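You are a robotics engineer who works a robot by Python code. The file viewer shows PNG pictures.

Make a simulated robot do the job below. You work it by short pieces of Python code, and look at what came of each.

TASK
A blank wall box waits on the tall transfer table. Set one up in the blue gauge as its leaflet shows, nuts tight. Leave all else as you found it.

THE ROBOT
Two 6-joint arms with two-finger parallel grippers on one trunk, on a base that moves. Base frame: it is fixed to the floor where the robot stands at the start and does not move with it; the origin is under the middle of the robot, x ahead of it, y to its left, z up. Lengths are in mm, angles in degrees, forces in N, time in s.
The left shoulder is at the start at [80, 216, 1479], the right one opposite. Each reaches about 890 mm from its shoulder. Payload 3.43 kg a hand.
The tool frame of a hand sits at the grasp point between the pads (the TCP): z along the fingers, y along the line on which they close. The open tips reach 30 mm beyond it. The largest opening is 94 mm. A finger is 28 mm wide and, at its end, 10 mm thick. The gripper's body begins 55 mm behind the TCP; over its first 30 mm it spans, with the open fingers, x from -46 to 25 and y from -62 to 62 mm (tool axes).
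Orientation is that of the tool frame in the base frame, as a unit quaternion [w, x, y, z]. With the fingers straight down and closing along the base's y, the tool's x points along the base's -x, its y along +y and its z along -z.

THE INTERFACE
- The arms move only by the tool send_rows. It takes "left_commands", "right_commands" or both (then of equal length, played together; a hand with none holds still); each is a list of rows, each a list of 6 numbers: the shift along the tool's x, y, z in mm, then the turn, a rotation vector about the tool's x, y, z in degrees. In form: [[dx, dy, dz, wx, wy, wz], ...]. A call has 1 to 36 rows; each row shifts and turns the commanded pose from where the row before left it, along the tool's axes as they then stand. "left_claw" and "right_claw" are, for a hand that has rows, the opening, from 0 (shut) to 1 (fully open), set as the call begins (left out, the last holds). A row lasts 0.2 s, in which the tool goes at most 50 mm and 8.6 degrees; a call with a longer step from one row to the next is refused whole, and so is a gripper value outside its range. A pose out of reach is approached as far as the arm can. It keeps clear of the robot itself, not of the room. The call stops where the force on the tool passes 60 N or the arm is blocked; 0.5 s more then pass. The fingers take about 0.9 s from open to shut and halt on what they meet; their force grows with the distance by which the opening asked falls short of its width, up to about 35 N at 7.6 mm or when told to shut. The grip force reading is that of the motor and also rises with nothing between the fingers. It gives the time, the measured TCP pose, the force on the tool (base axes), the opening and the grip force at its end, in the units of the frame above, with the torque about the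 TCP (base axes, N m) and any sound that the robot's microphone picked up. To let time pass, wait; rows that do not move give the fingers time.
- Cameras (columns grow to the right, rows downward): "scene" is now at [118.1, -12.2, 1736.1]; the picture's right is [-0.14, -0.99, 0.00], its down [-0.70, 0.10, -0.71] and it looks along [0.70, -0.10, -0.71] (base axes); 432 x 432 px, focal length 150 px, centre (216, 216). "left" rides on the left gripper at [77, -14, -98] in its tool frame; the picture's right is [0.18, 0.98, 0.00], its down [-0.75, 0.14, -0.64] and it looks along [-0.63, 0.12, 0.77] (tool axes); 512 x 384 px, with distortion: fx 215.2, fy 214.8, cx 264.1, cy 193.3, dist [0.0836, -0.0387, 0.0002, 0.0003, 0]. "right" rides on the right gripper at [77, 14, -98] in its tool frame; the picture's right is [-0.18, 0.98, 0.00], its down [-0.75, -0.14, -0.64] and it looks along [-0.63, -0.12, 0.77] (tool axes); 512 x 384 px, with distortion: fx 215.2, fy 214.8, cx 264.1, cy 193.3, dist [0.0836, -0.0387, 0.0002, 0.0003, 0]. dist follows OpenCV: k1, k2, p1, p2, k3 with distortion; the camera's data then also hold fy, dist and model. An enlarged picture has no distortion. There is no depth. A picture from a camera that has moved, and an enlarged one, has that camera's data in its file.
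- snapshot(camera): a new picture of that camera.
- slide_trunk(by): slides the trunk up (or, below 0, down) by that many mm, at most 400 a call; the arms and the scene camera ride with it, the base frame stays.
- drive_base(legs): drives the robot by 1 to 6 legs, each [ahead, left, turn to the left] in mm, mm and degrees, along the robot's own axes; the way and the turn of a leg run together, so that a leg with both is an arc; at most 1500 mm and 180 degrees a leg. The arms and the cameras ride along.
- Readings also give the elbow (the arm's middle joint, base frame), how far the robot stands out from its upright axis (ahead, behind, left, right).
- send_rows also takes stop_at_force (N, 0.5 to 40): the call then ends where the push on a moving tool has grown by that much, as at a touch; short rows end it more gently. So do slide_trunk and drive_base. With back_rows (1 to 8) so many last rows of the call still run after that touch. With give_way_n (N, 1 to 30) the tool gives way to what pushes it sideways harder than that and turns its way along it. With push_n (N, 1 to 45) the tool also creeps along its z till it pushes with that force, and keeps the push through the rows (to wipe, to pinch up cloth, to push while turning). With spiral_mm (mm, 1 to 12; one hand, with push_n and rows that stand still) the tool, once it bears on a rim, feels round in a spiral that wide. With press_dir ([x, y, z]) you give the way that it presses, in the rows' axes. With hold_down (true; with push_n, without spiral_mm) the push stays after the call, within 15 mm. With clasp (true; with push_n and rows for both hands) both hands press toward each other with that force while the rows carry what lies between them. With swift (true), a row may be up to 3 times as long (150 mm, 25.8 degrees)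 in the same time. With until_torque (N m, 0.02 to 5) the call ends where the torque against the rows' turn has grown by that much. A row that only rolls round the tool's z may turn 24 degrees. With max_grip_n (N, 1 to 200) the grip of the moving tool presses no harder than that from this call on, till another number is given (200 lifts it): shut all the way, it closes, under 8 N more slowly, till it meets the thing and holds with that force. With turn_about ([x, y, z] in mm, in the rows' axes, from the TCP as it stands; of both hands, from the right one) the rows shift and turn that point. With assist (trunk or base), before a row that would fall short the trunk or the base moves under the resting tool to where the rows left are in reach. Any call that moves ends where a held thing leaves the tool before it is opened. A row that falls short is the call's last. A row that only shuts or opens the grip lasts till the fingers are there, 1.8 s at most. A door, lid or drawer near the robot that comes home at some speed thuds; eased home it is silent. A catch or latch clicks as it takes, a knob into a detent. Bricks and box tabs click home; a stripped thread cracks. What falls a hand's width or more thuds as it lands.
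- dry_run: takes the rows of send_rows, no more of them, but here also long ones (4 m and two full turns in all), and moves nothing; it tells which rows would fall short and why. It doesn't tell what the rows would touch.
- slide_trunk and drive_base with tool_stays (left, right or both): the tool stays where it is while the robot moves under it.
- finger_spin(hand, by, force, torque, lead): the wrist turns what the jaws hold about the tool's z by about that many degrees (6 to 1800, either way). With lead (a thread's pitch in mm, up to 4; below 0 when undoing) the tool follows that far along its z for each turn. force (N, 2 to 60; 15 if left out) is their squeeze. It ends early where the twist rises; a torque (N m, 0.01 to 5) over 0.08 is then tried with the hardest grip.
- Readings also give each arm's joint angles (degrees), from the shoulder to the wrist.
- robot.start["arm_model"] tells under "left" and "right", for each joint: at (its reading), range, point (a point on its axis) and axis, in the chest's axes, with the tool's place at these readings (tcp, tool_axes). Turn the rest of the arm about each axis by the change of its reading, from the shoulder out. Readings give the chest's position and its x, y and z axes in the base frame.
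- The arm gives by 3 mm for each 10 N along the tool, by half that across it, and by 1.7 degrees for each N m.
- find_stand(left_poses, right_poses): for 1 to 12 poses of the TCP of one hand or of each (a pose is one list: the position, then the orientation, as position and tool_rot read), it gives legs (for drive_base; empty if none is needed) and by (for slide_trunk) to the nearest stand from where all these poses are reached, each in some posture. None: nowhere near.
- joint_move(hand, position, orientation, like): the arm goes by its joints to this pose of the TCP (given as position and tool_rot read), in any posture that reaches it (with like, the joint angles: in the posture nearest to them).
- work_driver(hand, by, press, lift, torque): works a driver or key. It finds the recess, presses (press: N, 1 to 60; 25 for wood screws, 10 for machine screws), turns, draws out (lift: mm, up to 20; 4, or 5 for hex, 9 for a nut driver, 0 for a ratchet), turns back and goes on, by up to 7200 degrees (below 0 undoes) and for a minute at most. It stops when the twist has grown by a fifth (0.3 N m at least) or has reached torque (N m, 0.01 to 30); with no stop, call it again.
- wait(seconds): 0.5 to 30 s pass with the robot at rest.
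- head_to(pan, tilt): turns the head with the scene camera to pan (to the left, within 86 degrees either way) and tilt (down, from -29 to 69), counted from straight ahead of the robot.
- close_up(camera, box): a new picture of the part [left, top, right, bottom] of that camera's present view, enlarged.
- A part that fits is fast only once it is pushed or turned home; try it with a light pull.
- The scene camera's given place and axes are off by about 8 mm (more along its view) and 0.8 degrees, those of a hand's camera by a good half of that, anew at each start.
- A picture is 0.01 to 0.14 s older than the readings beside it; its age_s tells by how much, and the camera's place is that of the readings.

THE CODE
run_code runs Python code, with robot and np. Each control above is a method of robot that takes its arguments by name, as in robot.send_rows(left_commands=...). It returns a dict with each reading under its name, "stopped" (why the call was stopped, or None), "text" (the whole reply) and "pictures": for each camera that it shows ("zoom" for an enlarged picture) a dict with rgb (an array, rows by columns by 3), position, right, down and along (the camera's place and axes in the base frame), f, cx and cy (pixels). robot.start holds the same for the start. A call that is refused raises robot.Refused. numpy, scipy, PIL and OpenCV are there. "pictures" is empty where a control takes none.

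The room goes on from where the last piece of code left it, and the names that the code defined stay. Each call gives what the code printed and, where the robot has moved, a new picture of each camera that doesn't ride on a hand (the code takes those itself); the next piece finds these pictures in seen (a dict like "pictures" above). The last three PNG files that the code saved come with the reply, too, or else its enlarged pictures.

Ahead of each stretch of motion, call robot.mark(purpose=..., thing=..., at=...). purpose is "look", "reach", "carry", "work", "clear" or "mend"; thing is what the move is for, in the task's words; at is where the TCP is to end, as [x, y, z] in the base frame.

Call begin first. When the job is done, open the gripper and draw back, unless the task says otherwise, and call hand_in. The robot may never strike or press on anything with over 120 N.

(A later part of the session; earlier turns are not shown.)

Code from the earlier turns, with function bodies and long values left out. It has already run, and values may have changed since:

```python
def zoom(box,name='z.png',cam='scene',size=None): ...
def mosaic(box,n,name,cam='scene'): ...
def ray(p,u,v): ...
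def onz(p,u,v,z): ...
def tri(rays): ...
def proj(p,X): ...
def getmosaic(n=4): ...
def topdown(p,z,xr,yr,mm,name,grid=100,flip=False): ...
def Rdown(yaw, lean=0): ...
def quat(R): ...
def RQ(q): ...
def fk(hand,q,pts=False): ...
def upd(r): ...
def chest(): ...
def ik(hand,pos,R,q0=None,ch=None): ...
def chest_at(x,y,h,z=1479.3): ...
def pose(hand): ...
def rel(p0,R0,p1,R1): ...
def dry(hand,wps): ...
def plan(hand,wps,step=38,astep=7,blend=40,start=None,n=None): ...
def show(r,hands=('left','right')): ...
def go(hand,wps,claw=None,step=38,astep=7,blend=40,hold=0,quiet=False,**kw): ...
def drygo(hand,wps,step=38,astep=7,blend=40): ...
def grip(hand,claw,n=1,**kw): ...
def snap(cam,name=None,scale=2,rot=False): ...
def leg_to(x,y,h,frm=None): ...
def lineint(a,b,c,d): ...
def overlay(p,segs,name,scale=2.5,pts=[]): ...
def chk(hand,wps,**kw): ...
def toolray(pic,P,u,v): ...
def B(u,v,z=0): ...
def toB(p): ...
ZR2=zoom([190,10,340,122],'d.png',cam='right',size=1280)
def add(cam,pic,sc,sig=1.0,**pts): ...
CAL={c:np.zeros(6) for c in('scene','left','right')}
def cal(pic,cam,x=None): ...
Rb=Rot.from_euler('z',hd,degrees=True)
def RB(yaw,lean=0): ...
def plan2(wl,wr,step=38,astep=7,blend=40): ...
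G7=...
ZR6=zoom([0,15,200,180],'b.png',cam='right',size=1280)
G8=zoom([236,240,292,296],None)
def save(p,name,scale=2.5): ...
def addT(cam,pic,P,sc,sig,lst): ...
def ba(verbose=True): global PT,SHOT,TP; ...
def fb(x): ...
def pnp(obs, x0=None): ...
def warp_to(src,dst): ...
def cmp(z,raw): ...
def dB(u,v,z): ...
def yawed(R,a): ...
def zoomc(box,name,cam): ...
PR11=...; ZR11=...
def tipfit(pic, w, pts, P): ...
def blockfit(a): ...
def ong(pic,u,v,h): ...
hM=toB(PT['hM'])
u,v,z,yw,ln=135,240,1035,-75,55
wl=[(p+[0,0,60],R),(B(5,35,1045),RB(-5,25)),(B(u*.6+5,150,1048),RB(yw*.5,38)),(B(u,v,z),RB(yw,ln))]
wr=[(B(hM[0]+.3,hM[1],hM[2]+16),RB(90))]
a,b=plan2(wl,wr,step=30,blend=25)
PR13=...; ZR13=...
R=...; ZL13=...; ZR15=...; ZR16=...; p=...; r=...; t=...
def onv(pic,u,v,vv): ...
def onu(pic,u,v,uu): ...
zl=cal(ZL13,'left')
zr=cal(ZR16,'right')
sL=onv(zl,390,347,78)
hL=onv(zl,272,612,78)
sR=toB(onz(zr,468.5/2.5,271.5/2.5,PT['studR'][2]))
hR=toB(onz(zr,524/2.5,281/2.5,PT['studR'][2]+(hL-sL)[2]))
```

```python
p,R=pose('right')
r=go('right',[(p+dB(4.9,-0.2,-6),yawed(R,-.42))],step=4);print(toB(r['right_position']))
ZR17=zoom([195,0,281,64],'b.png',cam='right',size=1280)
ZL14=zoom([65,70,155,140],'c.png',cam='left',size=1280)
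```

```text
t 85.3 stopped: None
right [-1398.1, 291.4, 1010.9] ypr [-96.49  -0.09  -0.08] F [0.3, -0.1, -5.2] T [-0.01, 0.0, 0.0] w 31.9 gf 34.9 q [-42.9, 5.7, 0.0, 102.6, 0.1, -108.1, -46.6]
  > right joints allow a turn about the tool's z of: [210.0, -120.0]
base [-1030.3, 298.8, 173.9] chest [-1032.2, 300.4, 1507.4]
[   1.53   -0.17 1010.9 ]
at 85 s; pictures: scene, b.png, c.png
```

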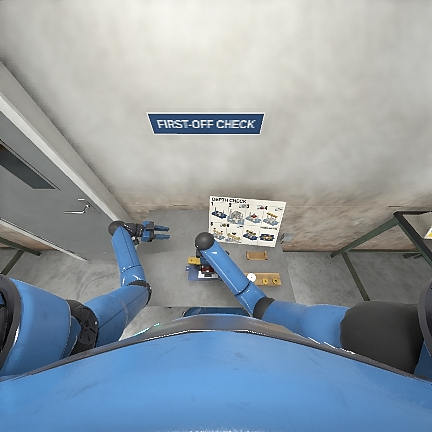

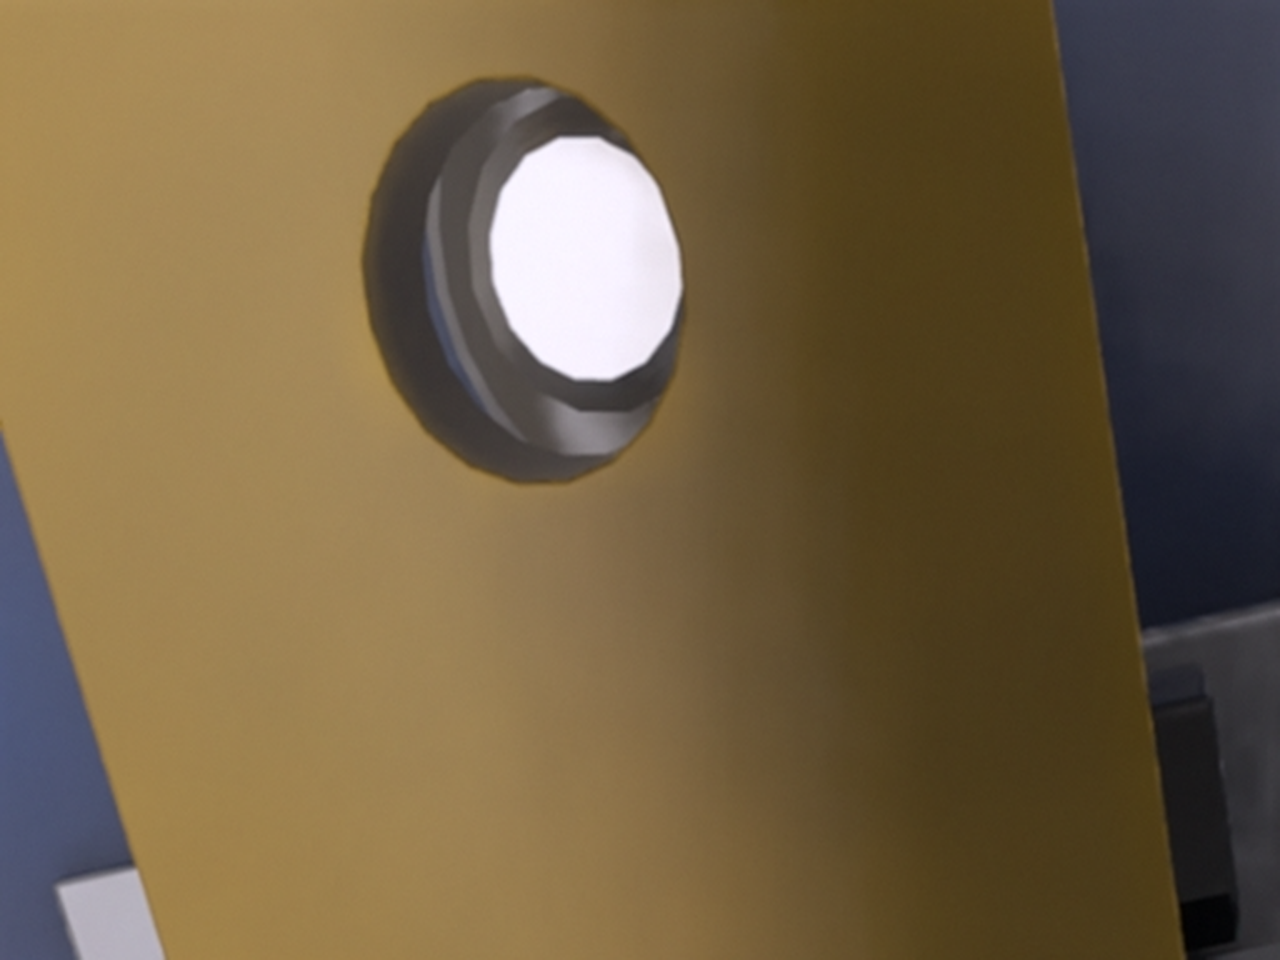

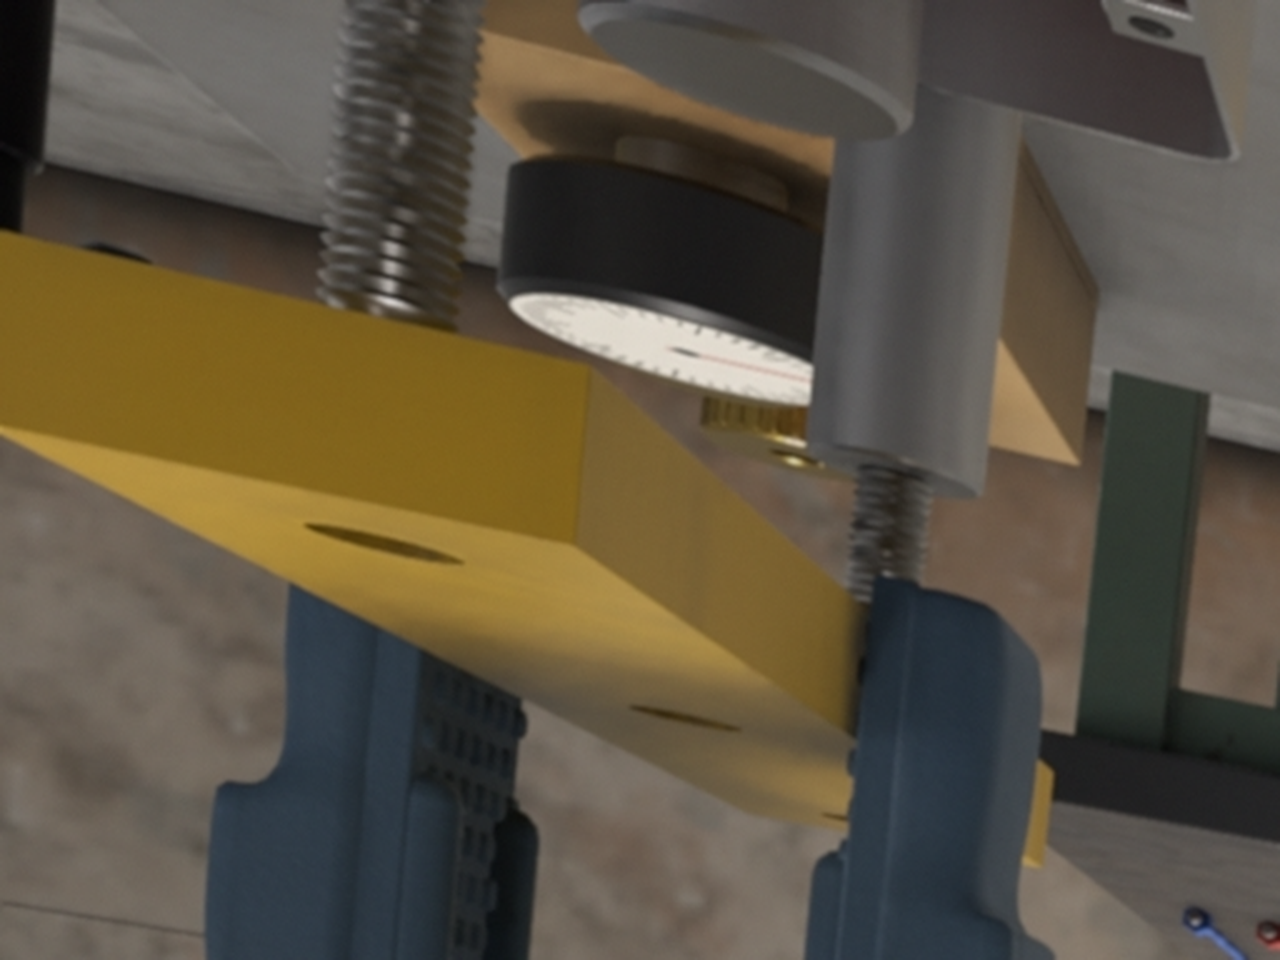

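```python
zl=cal(ZL14,'left');zr=cal(ZR17,'right')
sL=onv(zl,389,347,78);hL=onv(zl,384,543,78);dl=hL-sL;print('left',dl)
sR=toB(onz(zr,586/2.5,259/2.5,PT['studR'][2]));hR=toB(onz(zr,524/2.5,281/2.5,PT['studR'][2]+dl[2]-1));dr=hR-sR;print('right',dr)
du=-(dl[0]+dr[0])/2;dv=-dr[1];dy=np.degrees((dl[0]-dr[0])/156);print(du,dv,dy)
if abs(du)<1.5 and abs(dy)<.6:
    p,R=pose('right')
    r=go('right',[(p+dB(du,dv,-1.5),yawed(R,dy)),(p+dB(du,dv,-34),yawed(R,dy))],step=3,blend=1,stop_at_force=7,hold=2);print(toB(r['right_position']))
    ZR18=zoom([130,0,400,235],'a.png',cam='right',size=1280)
    ZL15=zoom([55,40,175,130],'c.png',cam='left',size=1280)
```

```text
left [ 0.73  0.   13.65]
right [ 0.49  0.07 12.65]
-0.6086938690438911 -0.06933250569579741 0.0903164512260137
t 88.5 stopped: stopped in row 14 (right hand): the force on the tool changed by as much as was asked; the commanded pose now lies on the row's line, as far along as the tool got
right [-1397.5, 293.0, 981.5] ypr [-96.32   0.08  -0.09] F [0.9, -0.5, -5.5] T [-0.04, 0.0, 0.02] w 31.9 gf 34.8 q [-42.9, 5.1, 0.0, 98.1, -0.2, -103.2, -46.8]
  > right joints allow a turn about the tool's z of: [210.0, -120.0]
  > stopped in row 14 (right hand): the force on the tool changed by as much as was asked; the commanded pose now lies on the row's line, as far along as the tool got
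base [-1030.3, 298.8, 173.9] chest [-1031.8, 300.2, 1507.3]
[  1.1   -1.83 981.5 ]
at 88 s; pictures: scene, a.png, c.png
```

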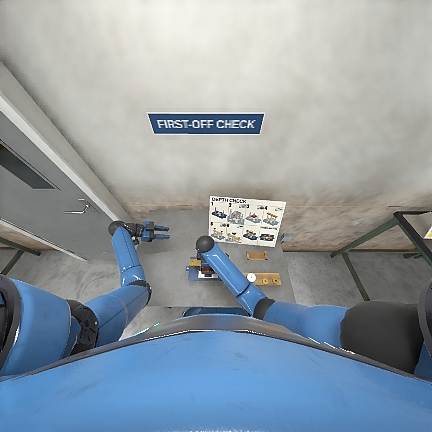

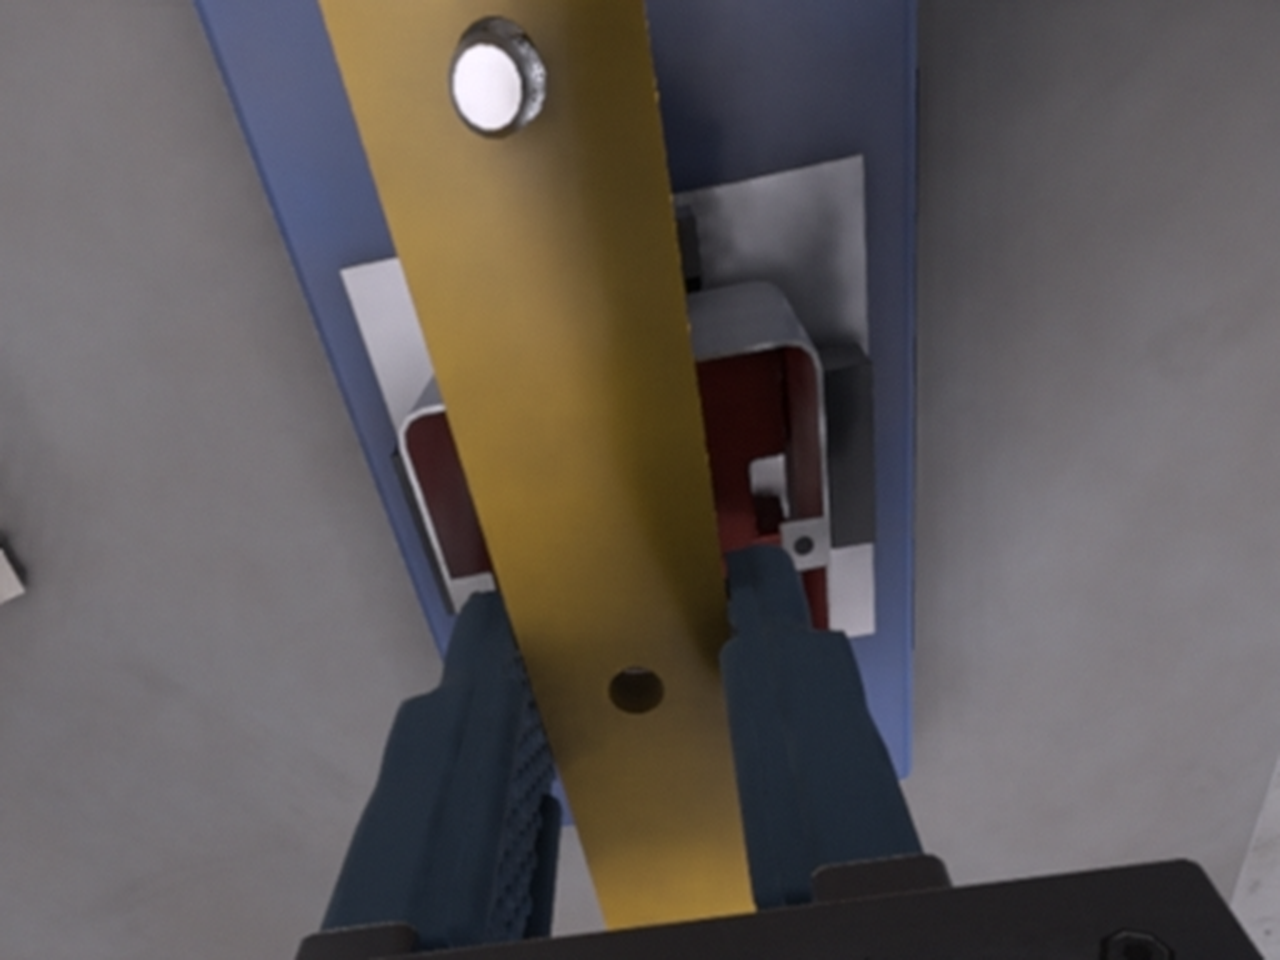

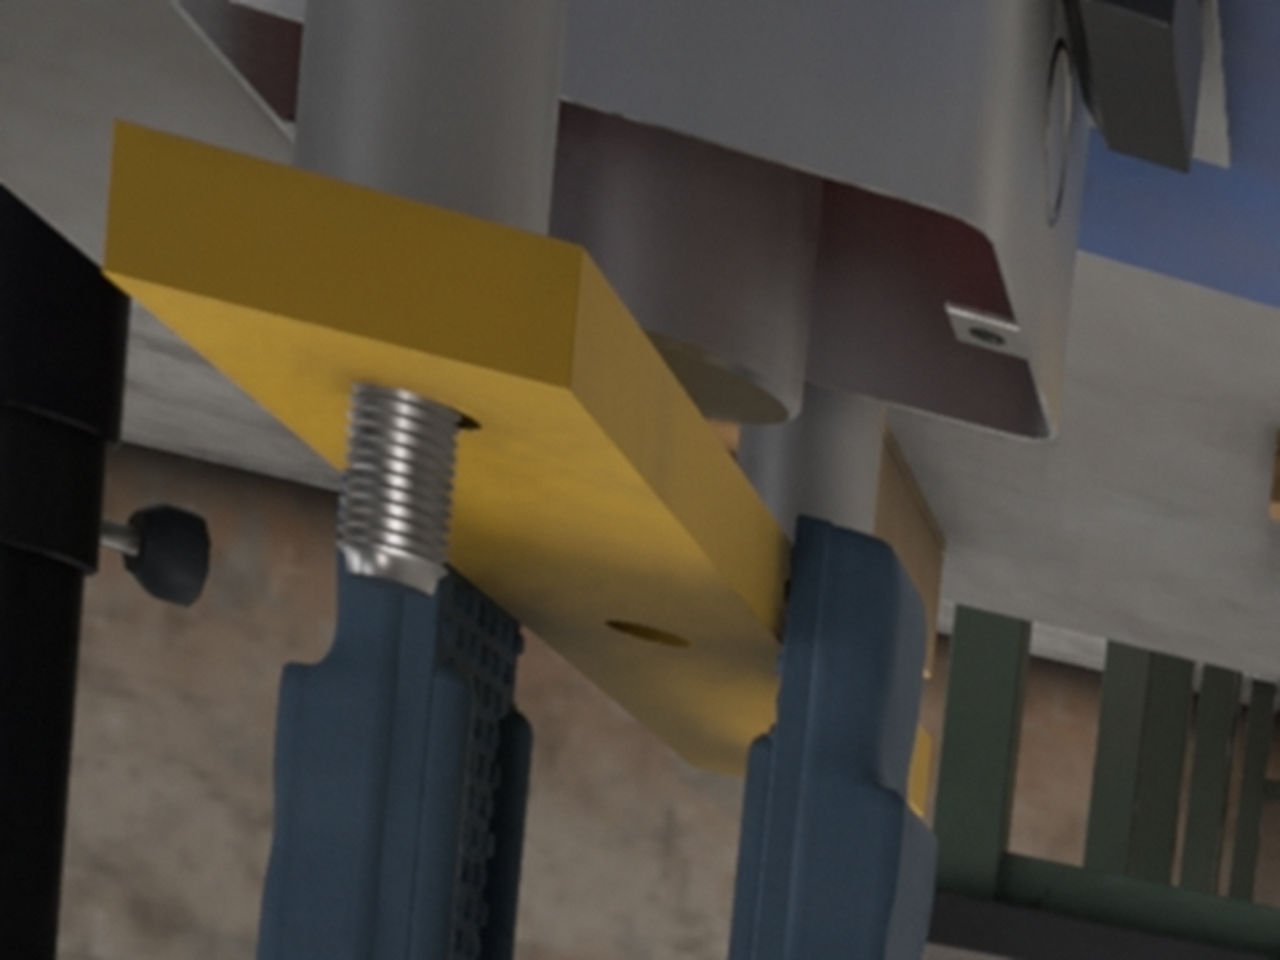

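```python
add('right',ZR18,2.5,1,pFR=(863,155),pFL=(875,632),pBR=(340,270),lugF=(804,545),studR=(487,86))
robot.mark(purpose='clear',thing='yellow bridge of the gauge',at=list(B(0,0,1030)))
r=grip('right',50/94)
p,R=pose('right');n1=toB(PT['nut1'])
wps=[(p+[0,0,54],R),(B(-30,-130,1030),RB(90)),(B(n1[0],n1[1]+10,985),RB(90)),(B(n1[0],n1[1],942),RB(90))]
chk('right',wps,step=30,blend=22)
t=drygo('right',wps,step=30,blend=22)
if 'every' in t:
    robot.mark(purpose='reach',thing='first nut',at=list(B(n1[0],n1[1],922)))
    r=go('right',wps,step=30,blend=22);print(toB(r['right_position']))
    ZR19=zoom([180,70,360,205],'a.png',cam='right',size=1280);PR19=pose('right')
    ZL16=zoom([65,60,155,130],'b.png',cam='left',size=1280)
    G12=zoom([184,244,232,292],'c.png',size=1080)
```

```text
t 89.1 stopped: None
right [-1399.0, 293.2, 980.6] ypr [-96.32   0.08  -0.09] F [-0.7, 0.0, -0.6] T [0.0, 0.0, 0.01] w 49.9 gf 0.1 q [-42.8, 5.0, 0.0, 98.1, -0.2, -103.1, -47.0]
  > left_mean force: [-0.06, 0.16, 0.12]
  > right_mean force: [0.79, -0.28, -1.4]
  > right joints allow a turn about the tool's z of: [210.0, -120.0]
base [-1030.3, 298.8, 173.9] chest [-1031.7, 300.5, 1507.4]
qmin [ -42.66  -23.55    0.     99.72   -0.12 -113.54 -100.84] qmax [ 10.94   5.95   0.   126.23   0.01 -94.25 -47.13] err 0.0
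16 every row is in reach
t 92.8 stopped: None
right [-1287.4, 581.7, 941.4] ypr [-96.32   0.08  -0.09] F [-0.4, 0.9, -0.4] T [0.04, -0.01, 0.0] w 49.9 gf 0.1 q [10.0, -23.9, 0.0, 117.7, -0.1, -93.8, -99.8]
  > right joints allow a turn about the tool's z of: [270.0, -70.0]
base [-1030.3, 298.7, 173.9] chest [-1031.1, 300.7, 1506.7]
[ -77.28 -300.7   941.4 ]
at 93 s; pictures: scene, a.png, b.png, c.png
```

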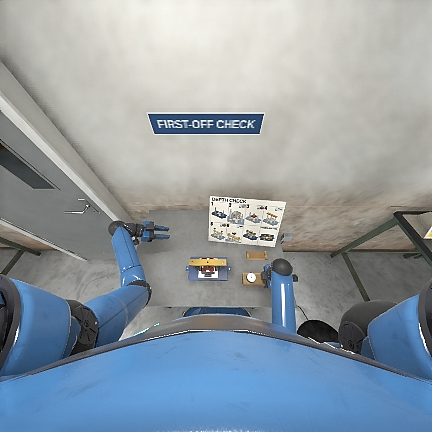

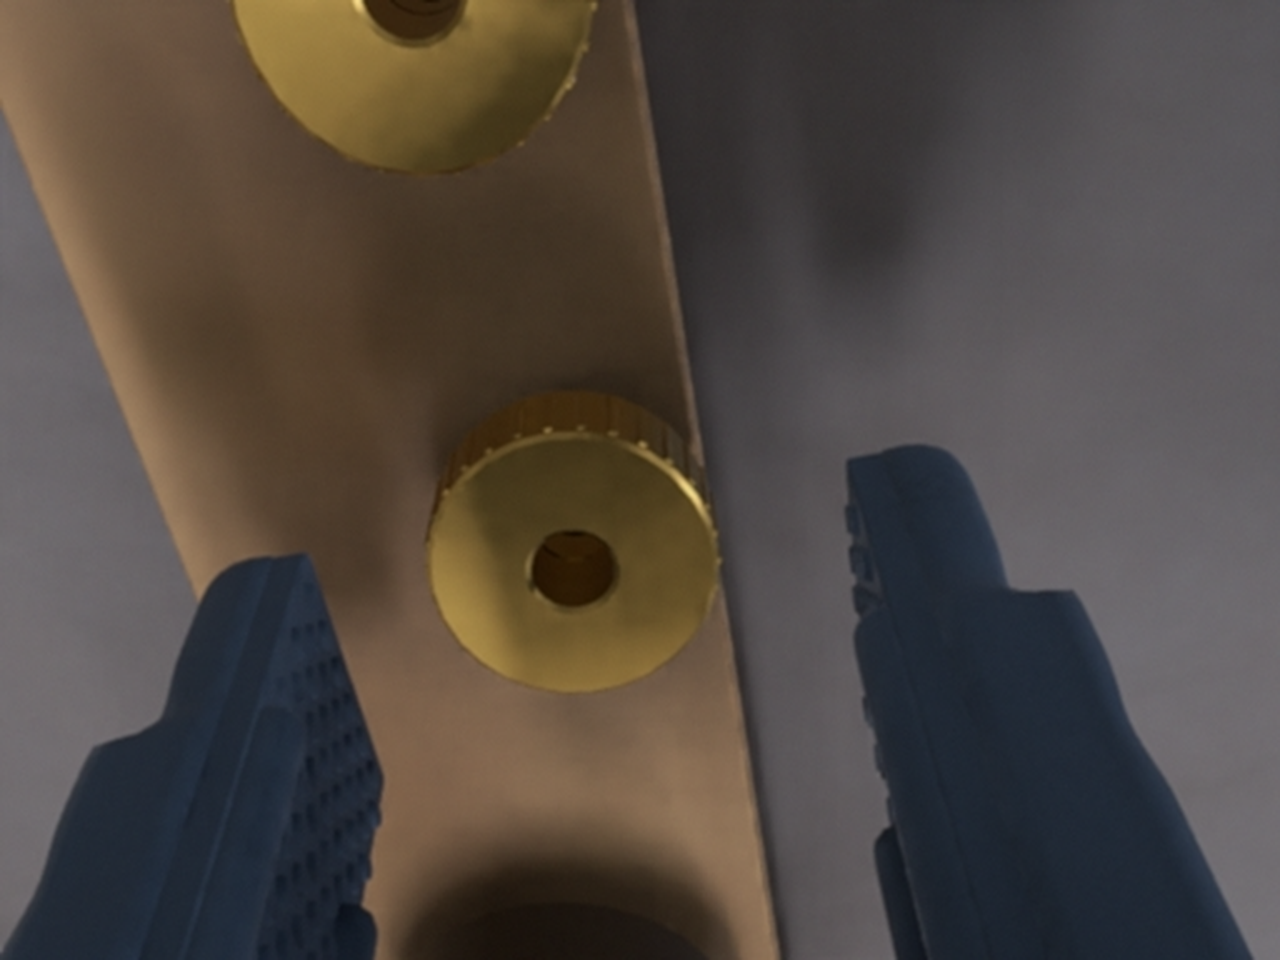

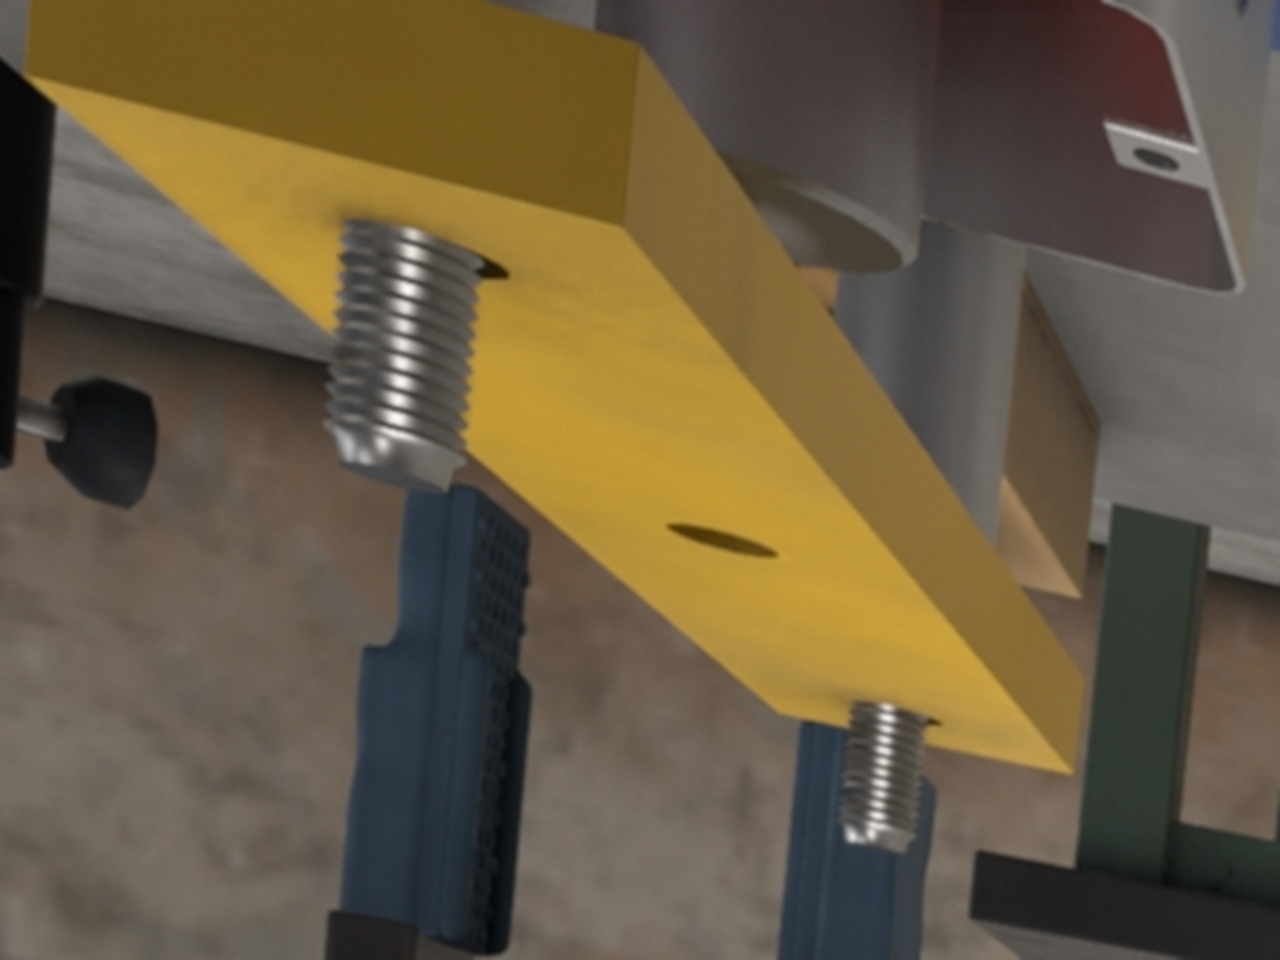

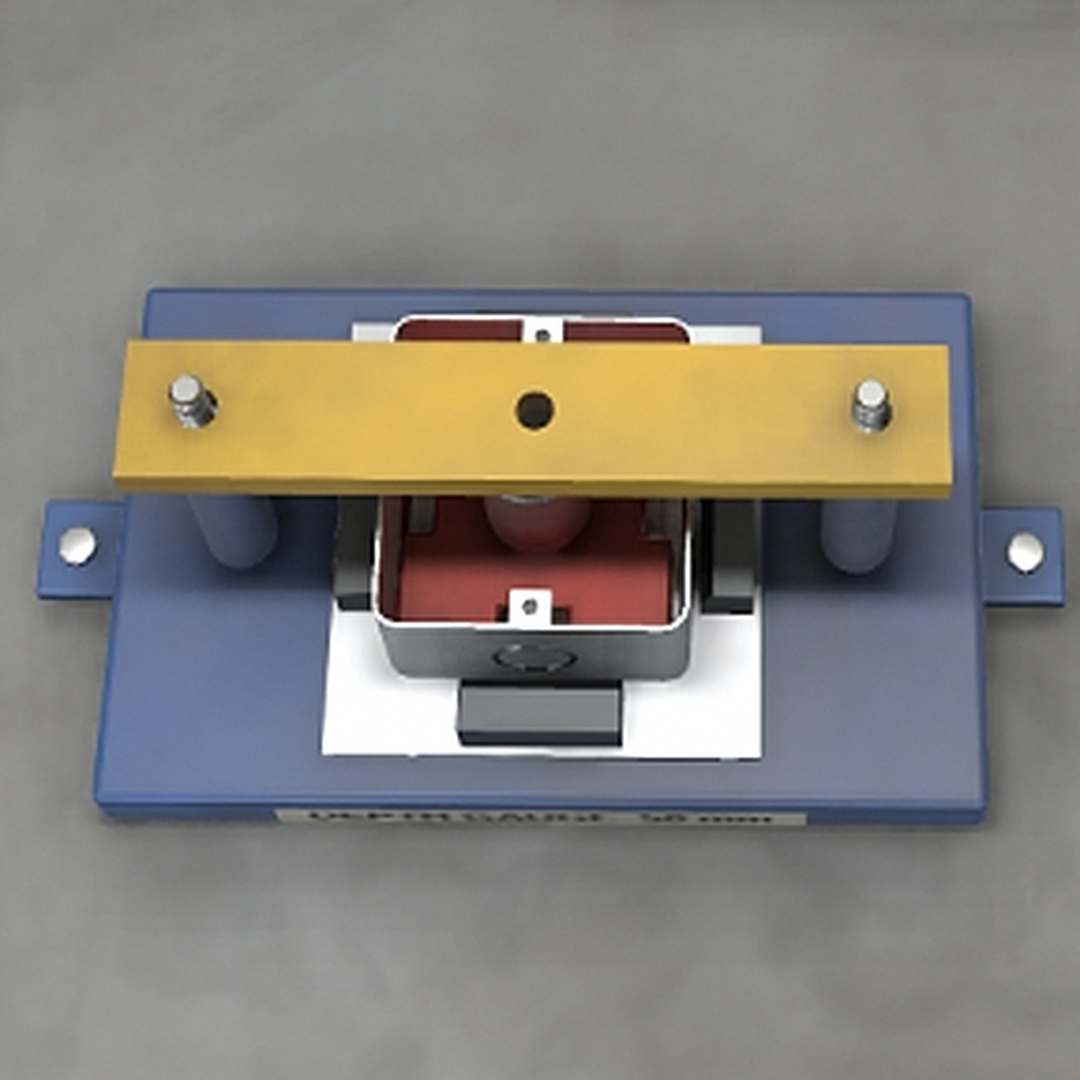

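```python
add('right',ZR19,2.5,1,nut1=(573,571))
add('right',ZR2,2.5,1,wFL=(1152,273),wFR=(89,582));add('right',ZR6,2.5,1,wFL=(475,152))
add('scene',G7,2.5,.8,wFL=(120,589),wFR=(859,601));add('scene',G8,2.5,.8,wFL=(163,832),wFR=(914,838))
add('left',ZL16,2.5,1,studL=(395,479),studR=(876,846),cH=(722,540))
add('scene',G12,2.5,.7,studL=(185,387),studR=(871,392),cH=(535,410),sL=(77,546),sR=(1025,551),pFL=(322,753),pFR=(761,758))
add('right',ZR18,2.5,1.5,cH=(636,690))
ba(False);print(CAL)
for k in('studR','studL','cH','shR','dial','nut1','nut2','wFL','wFR'):print(k,toB(PT[k]))
zr=cal(ZR19,'right');tp,res=tipfit(zr,49.9,[(305,553),(847,459),(383,776),None],PR19);print(toB(tp),res,toB(PR19[0]),PR19[1].inv().apply(zr['position']-tp))
n=onz(zr,573/2.5,571/2.5,PT['nut1'][2]);print(toB(n),Rb.inv().apply(n-tp))
print('dia',np.linalg.norm(onz(zr,429/2.5,560/2.5,n[2])-onz(zr,719/2.5,560/2.5,n[2])),np.linalg.norm(onz(zr,573/2.5,430/2.5,n[2])-onz(zr,577/2.5,694/2.5,n[2])))
e=toB(onz(zr,575/2.5,430/2.5,n[2]));print('knurl bottom',onv(zr,580,390,e[1]))
```

```text
{'scene': array([-0.22, -0.23,  4.18,  0.1 , -0.37, -0.19]), 'left': array([-6.6 ,  3.57,  4.04,  0.06, -0.3 ,  0.06]), 'right': array([-0.33,  3.32, -7.05,  0.35,  0.05, -0.11])}
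studR [  0.02 -77.98 982.61]
studL [ -0.22  77.78 982.51]
cH [  0.74  -0.54 966.52]
shR [  0.37 -78.22 954.56]
dial [ -60.33 -229.99  915.7 ]
nut1 [ -75.93 -303.39  903.71]
nut2 [ -73.41 -358.22  903.73]
wFL [ -89.84 -190.04  886.96]
wFR [ -90.   -389.71  886.73]
[ -77.14 -296.94  936.69] [0.09, 0.07, 0.14] [ -77.28 -300.7   941.4 ] [  81.66   15.36 -109.16]
[ -75.68 -302.92  903.71] [  1.46  -5.98 -32.98]
dia 29.575491716385237 30.09907762410355
knurl bottom [ -79.24 -317.76  894.19]
at 93 s; pictures: none, as the robot has not moved
```

```python
def tips_in_cam(pic,P,pts,h=136.5):
    out=[]
    for u,v in pts:
        o,d=ray(pic,u/2.5,v/2.5);d=P[1].inv().apply(d);out.append(d*h/d[2])
    return np.array(out)
for pic,P,pts in[(ZR19,PR19,[(305,553),(847,459),(383,776)]),(ZR11,PR11,[(358,617),(904,522),(411,745)]),(ZR13,PR13,[(446,601),(803,538),(494,738)])]:
    T=tips_in_cam(cal(pic,'right'),P,pts);print(T.ravel(),'cam x',-(T[0,0]+T[2,0])/2,'cam y',-(T[0,1]+T[1,1])/2)
```

```text
[-65.99 -41.45 136.5  -65.93  11.37 136.5  -93.36 -41.25 136.5 ] cam x 79.67731415005522 cam y 15.0442583770376
[-65.97 -60.3  136.5  -65.51  30.58 136.5  -93.5  -60.6  136.5 ] cam x 79.73537288807783 cam y 14.860817508443489
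[-65.74 -45.04 136.5  -65.38  14.44 136.5  -94.71 -45.16 136.5 ] cam x 80.22657361489377 cam y 15.301685317240228
at 93 s; pictures: none, as the robot has not moved
```

```python
CAMR=np.array([79.6,15.0,-105.7])
def tcp_from(pic,R): return pic['position']-R.apply(CAMR)
tp=tcp_from(zr,PR19[1]);d=n+[0,0,18.5]-tp;print(toB(tp),Rb.inv().apply(d))
p,R=pose('right')
r=go('right',[(p+d,R)],step=8);print(toB(r['right_position']))
ZR20=zoom([200,95,340,200],'a.png',cam='right',size=1280);PR20=pose('right')
zr=cal(ZR20,'right');tp=tcp_from(zr,PR20[1])
def circ(c,rad,R=None,n=48):
    a=np.linspace(0,2*np.pi,n+1);q=np.stack([np.cos(a)*rad,np.sin(a)*rad,0*a],1)
    return np.array(c)+(q if R is None else R.apply(q))
overlay(zr,[circ(tp+PR20[1].apply([0,0,18.5]),15),circ(tp+PR20[1].apply([0,0,18.5]),4.5)],'a.png')
print(toB(tp))
```

```text
[ -77.51 -299.    940.16] [  1.83  -3.92 -17.94]
t 93.8 stopped: None
right [-1287.8, 586.2, 922.2] ypr [-96.32   0.08  -0.09] F [-0.2, -0.4, -0.9] T [-0.03, 0.01, -0.04] w 49.9 gf 0.0 q [11.4, -23.1, 0.0, 114.2, -0.1, -91.0, -101.1]
  > right joints allow a turn about the tool's z of: [270.0, -70.0]
base [-1030.3, 298.8, 173.9] chest [-1031.2, 300.7, 1506.7]
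[ -76.4  -305.14  922.2 ]
[ -75.04 -305.06  924.06]
at 94 s; pictures: scene, a.png
```

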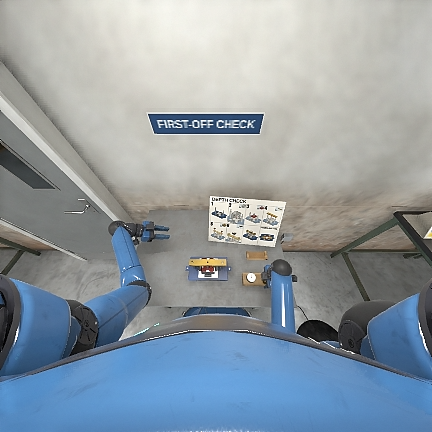

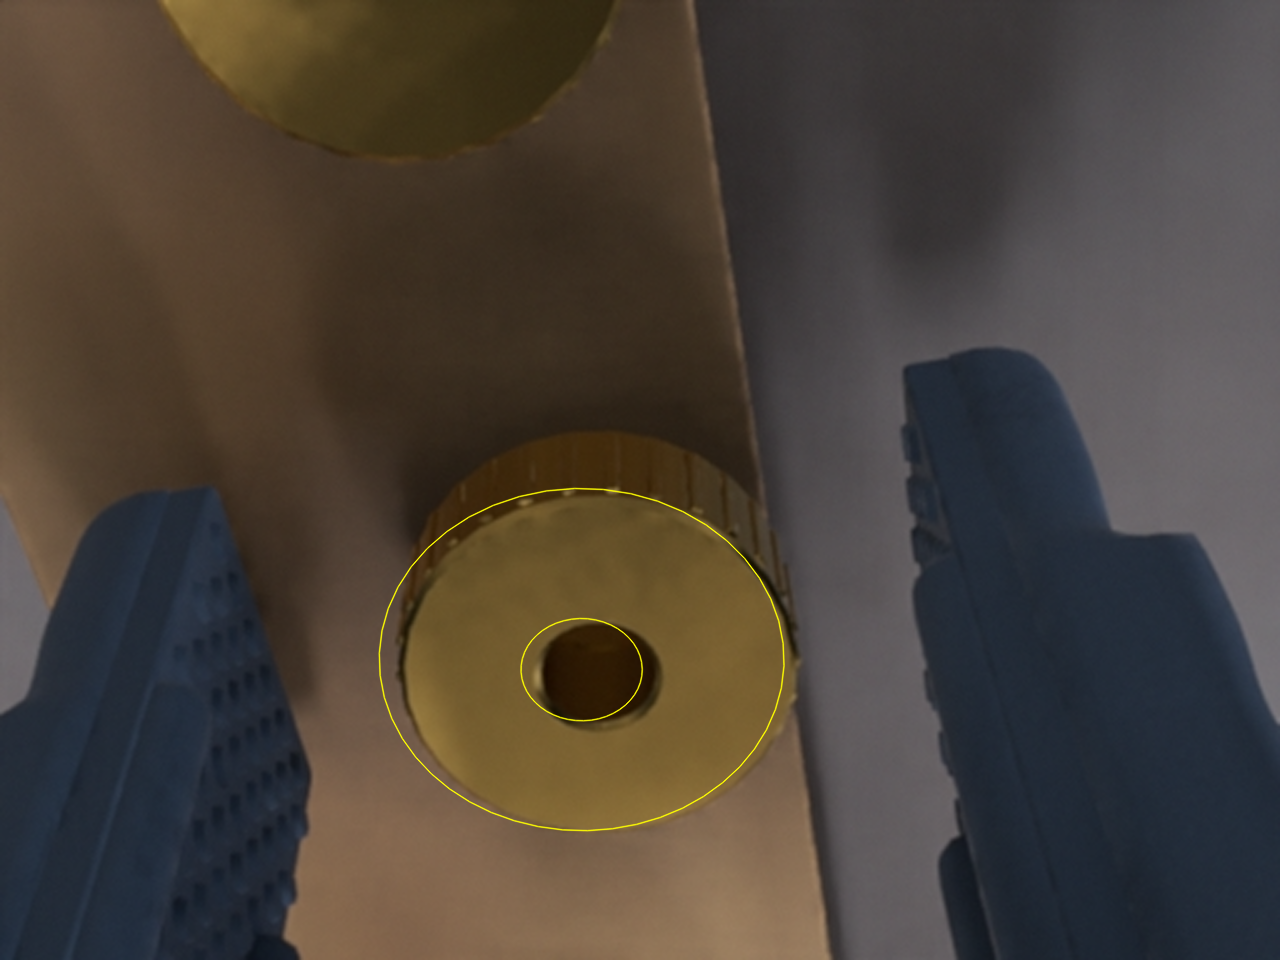

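```python
ZR21=zoom([170,55,350,190],'a.png',cam='right',size=1280)
```

```text
at 94 s; pictures: a.png
```

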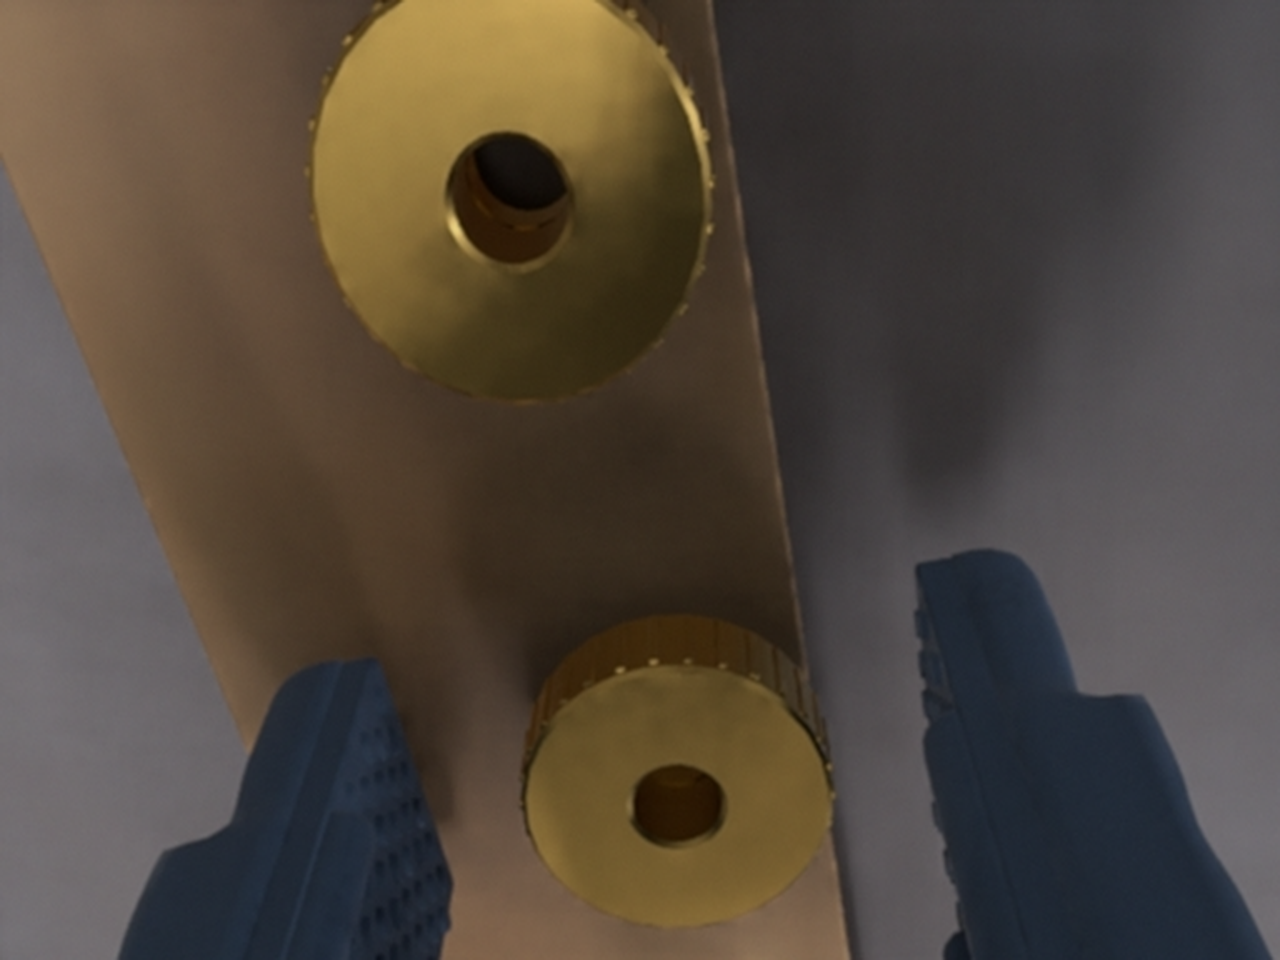

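```python
add('right',ZR21,2.5,1,nut1=(678,808),nut2=(510,201))
zr=cal(ZR21,'right');T=tips_in_cam(zr,PR20,[(678,808),(510,201),(523,800),(833,800),(309,190),(712,190)],1)
h=np.linalg.norm(PT['nut1']-PT['nut2'])/np.linalg.norm(T[0]-T[1]);print(h,T[:2]*h+CAMR,np.linalg.norm(T[2]-T[3])*h,np.linalg.norm(T[4]-T[5])*h)
```

```text
124.95326357287959 [[-1.44  1.07 19.25]
 [53.37 -1.74 19.25]] 29.613702495107677 29.67937087284256
at 94 s; pictures: none, as the robot has not moved
```

```python
r=upd(robot.send_rows(right_commands=[[-1.3,1.0,0.5,0,0,0],[0]*6,[0]*6,[0]*6],right_claw=0));show(r,('right',))
ZR22=zoom([200,95,340,200],None,cam='right');PR22=pose('right')
if 27<r['right_gripper_width']<32:
    p,R=pose('right');sR=toB(PT['studR'])
    wps=[(p+[0,0,60],R),(B(-45,-200,1022),RB(90)),(B(-3,-88,1030),RB(90)),(B(sR[0],sR[1],1024),RB(90))]
    chk('right',wps,step=26,blend=20)
    t=drygo('right',wps,step=26,blend=20)
    if 'every' in t:
        robot.mark(purpose='carry',thing='first nut',at=list(B(sR[0],sR[1],1017)))
        r=go('right',wps,step=26,blend=20);print(toB(r['right_position']))
        ZR23=zoom([200,95,340,200],None,cam='right');PR23=pose('right')
        ZR24=zoom([140,30,400,235],'b.png',cam='right',size=1280)
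        ZL17=zoom([85,90,171,154],'c.png',cam='left',size=1280)
        save(ZR23,'a.png')
```

```text
t 95.1 stopped: None
right [-1288.1, 584.4, 922.5] ypr [-96.49   0.16  -0.01] F [-0.5, 0.3, 0.1] T [-0.04, 0.01, -0.05] w 29.0 gf 35.3 q [10.9, -23.2, 0.0, 114.1, -0.1, -90.8, -100.6]
  > left_mean force: [-0.01, -0.24, -0.23]
  > right_mean force: [0.16, -0.38, -0.06]
  > right joints allow a turn about the tool's z of: [270.0, -70.0]
base [-1030.3, 298.8, 173.9] chest [-1031.2, 300.7, 1506.7]
qmin [ -33.36  -23.46    0.    113.19   -0.15 -113.18 -100.25] qmax [ 10.63  -1.1    0.   127.04   0.01 -92.65 -56.54] err 0.0
14 every row is in reach
t 98.3 stopped: None
right [-1388.3, 369.2, 1024.3] ypr [-95.91  -0.09  -0.08] F [0.0, 0.5, 0.0] T [0.02, 0.02, 0.02] w 29.0 gf 35.0 q [-33.1, -1.2, 0.0, 113.4, 0.0, -112.2, -57.1]
  > right joints allow a turn about the tool's z of: [230.0, -110.0]
base [-1030.3, 298.7, 173.9] chest [-1031.4, 300.5, 1506.7]
[   0.16  -78.58 1024.3 ]
at 98 s; pictures: scene, b.png, c.png, a.png
```

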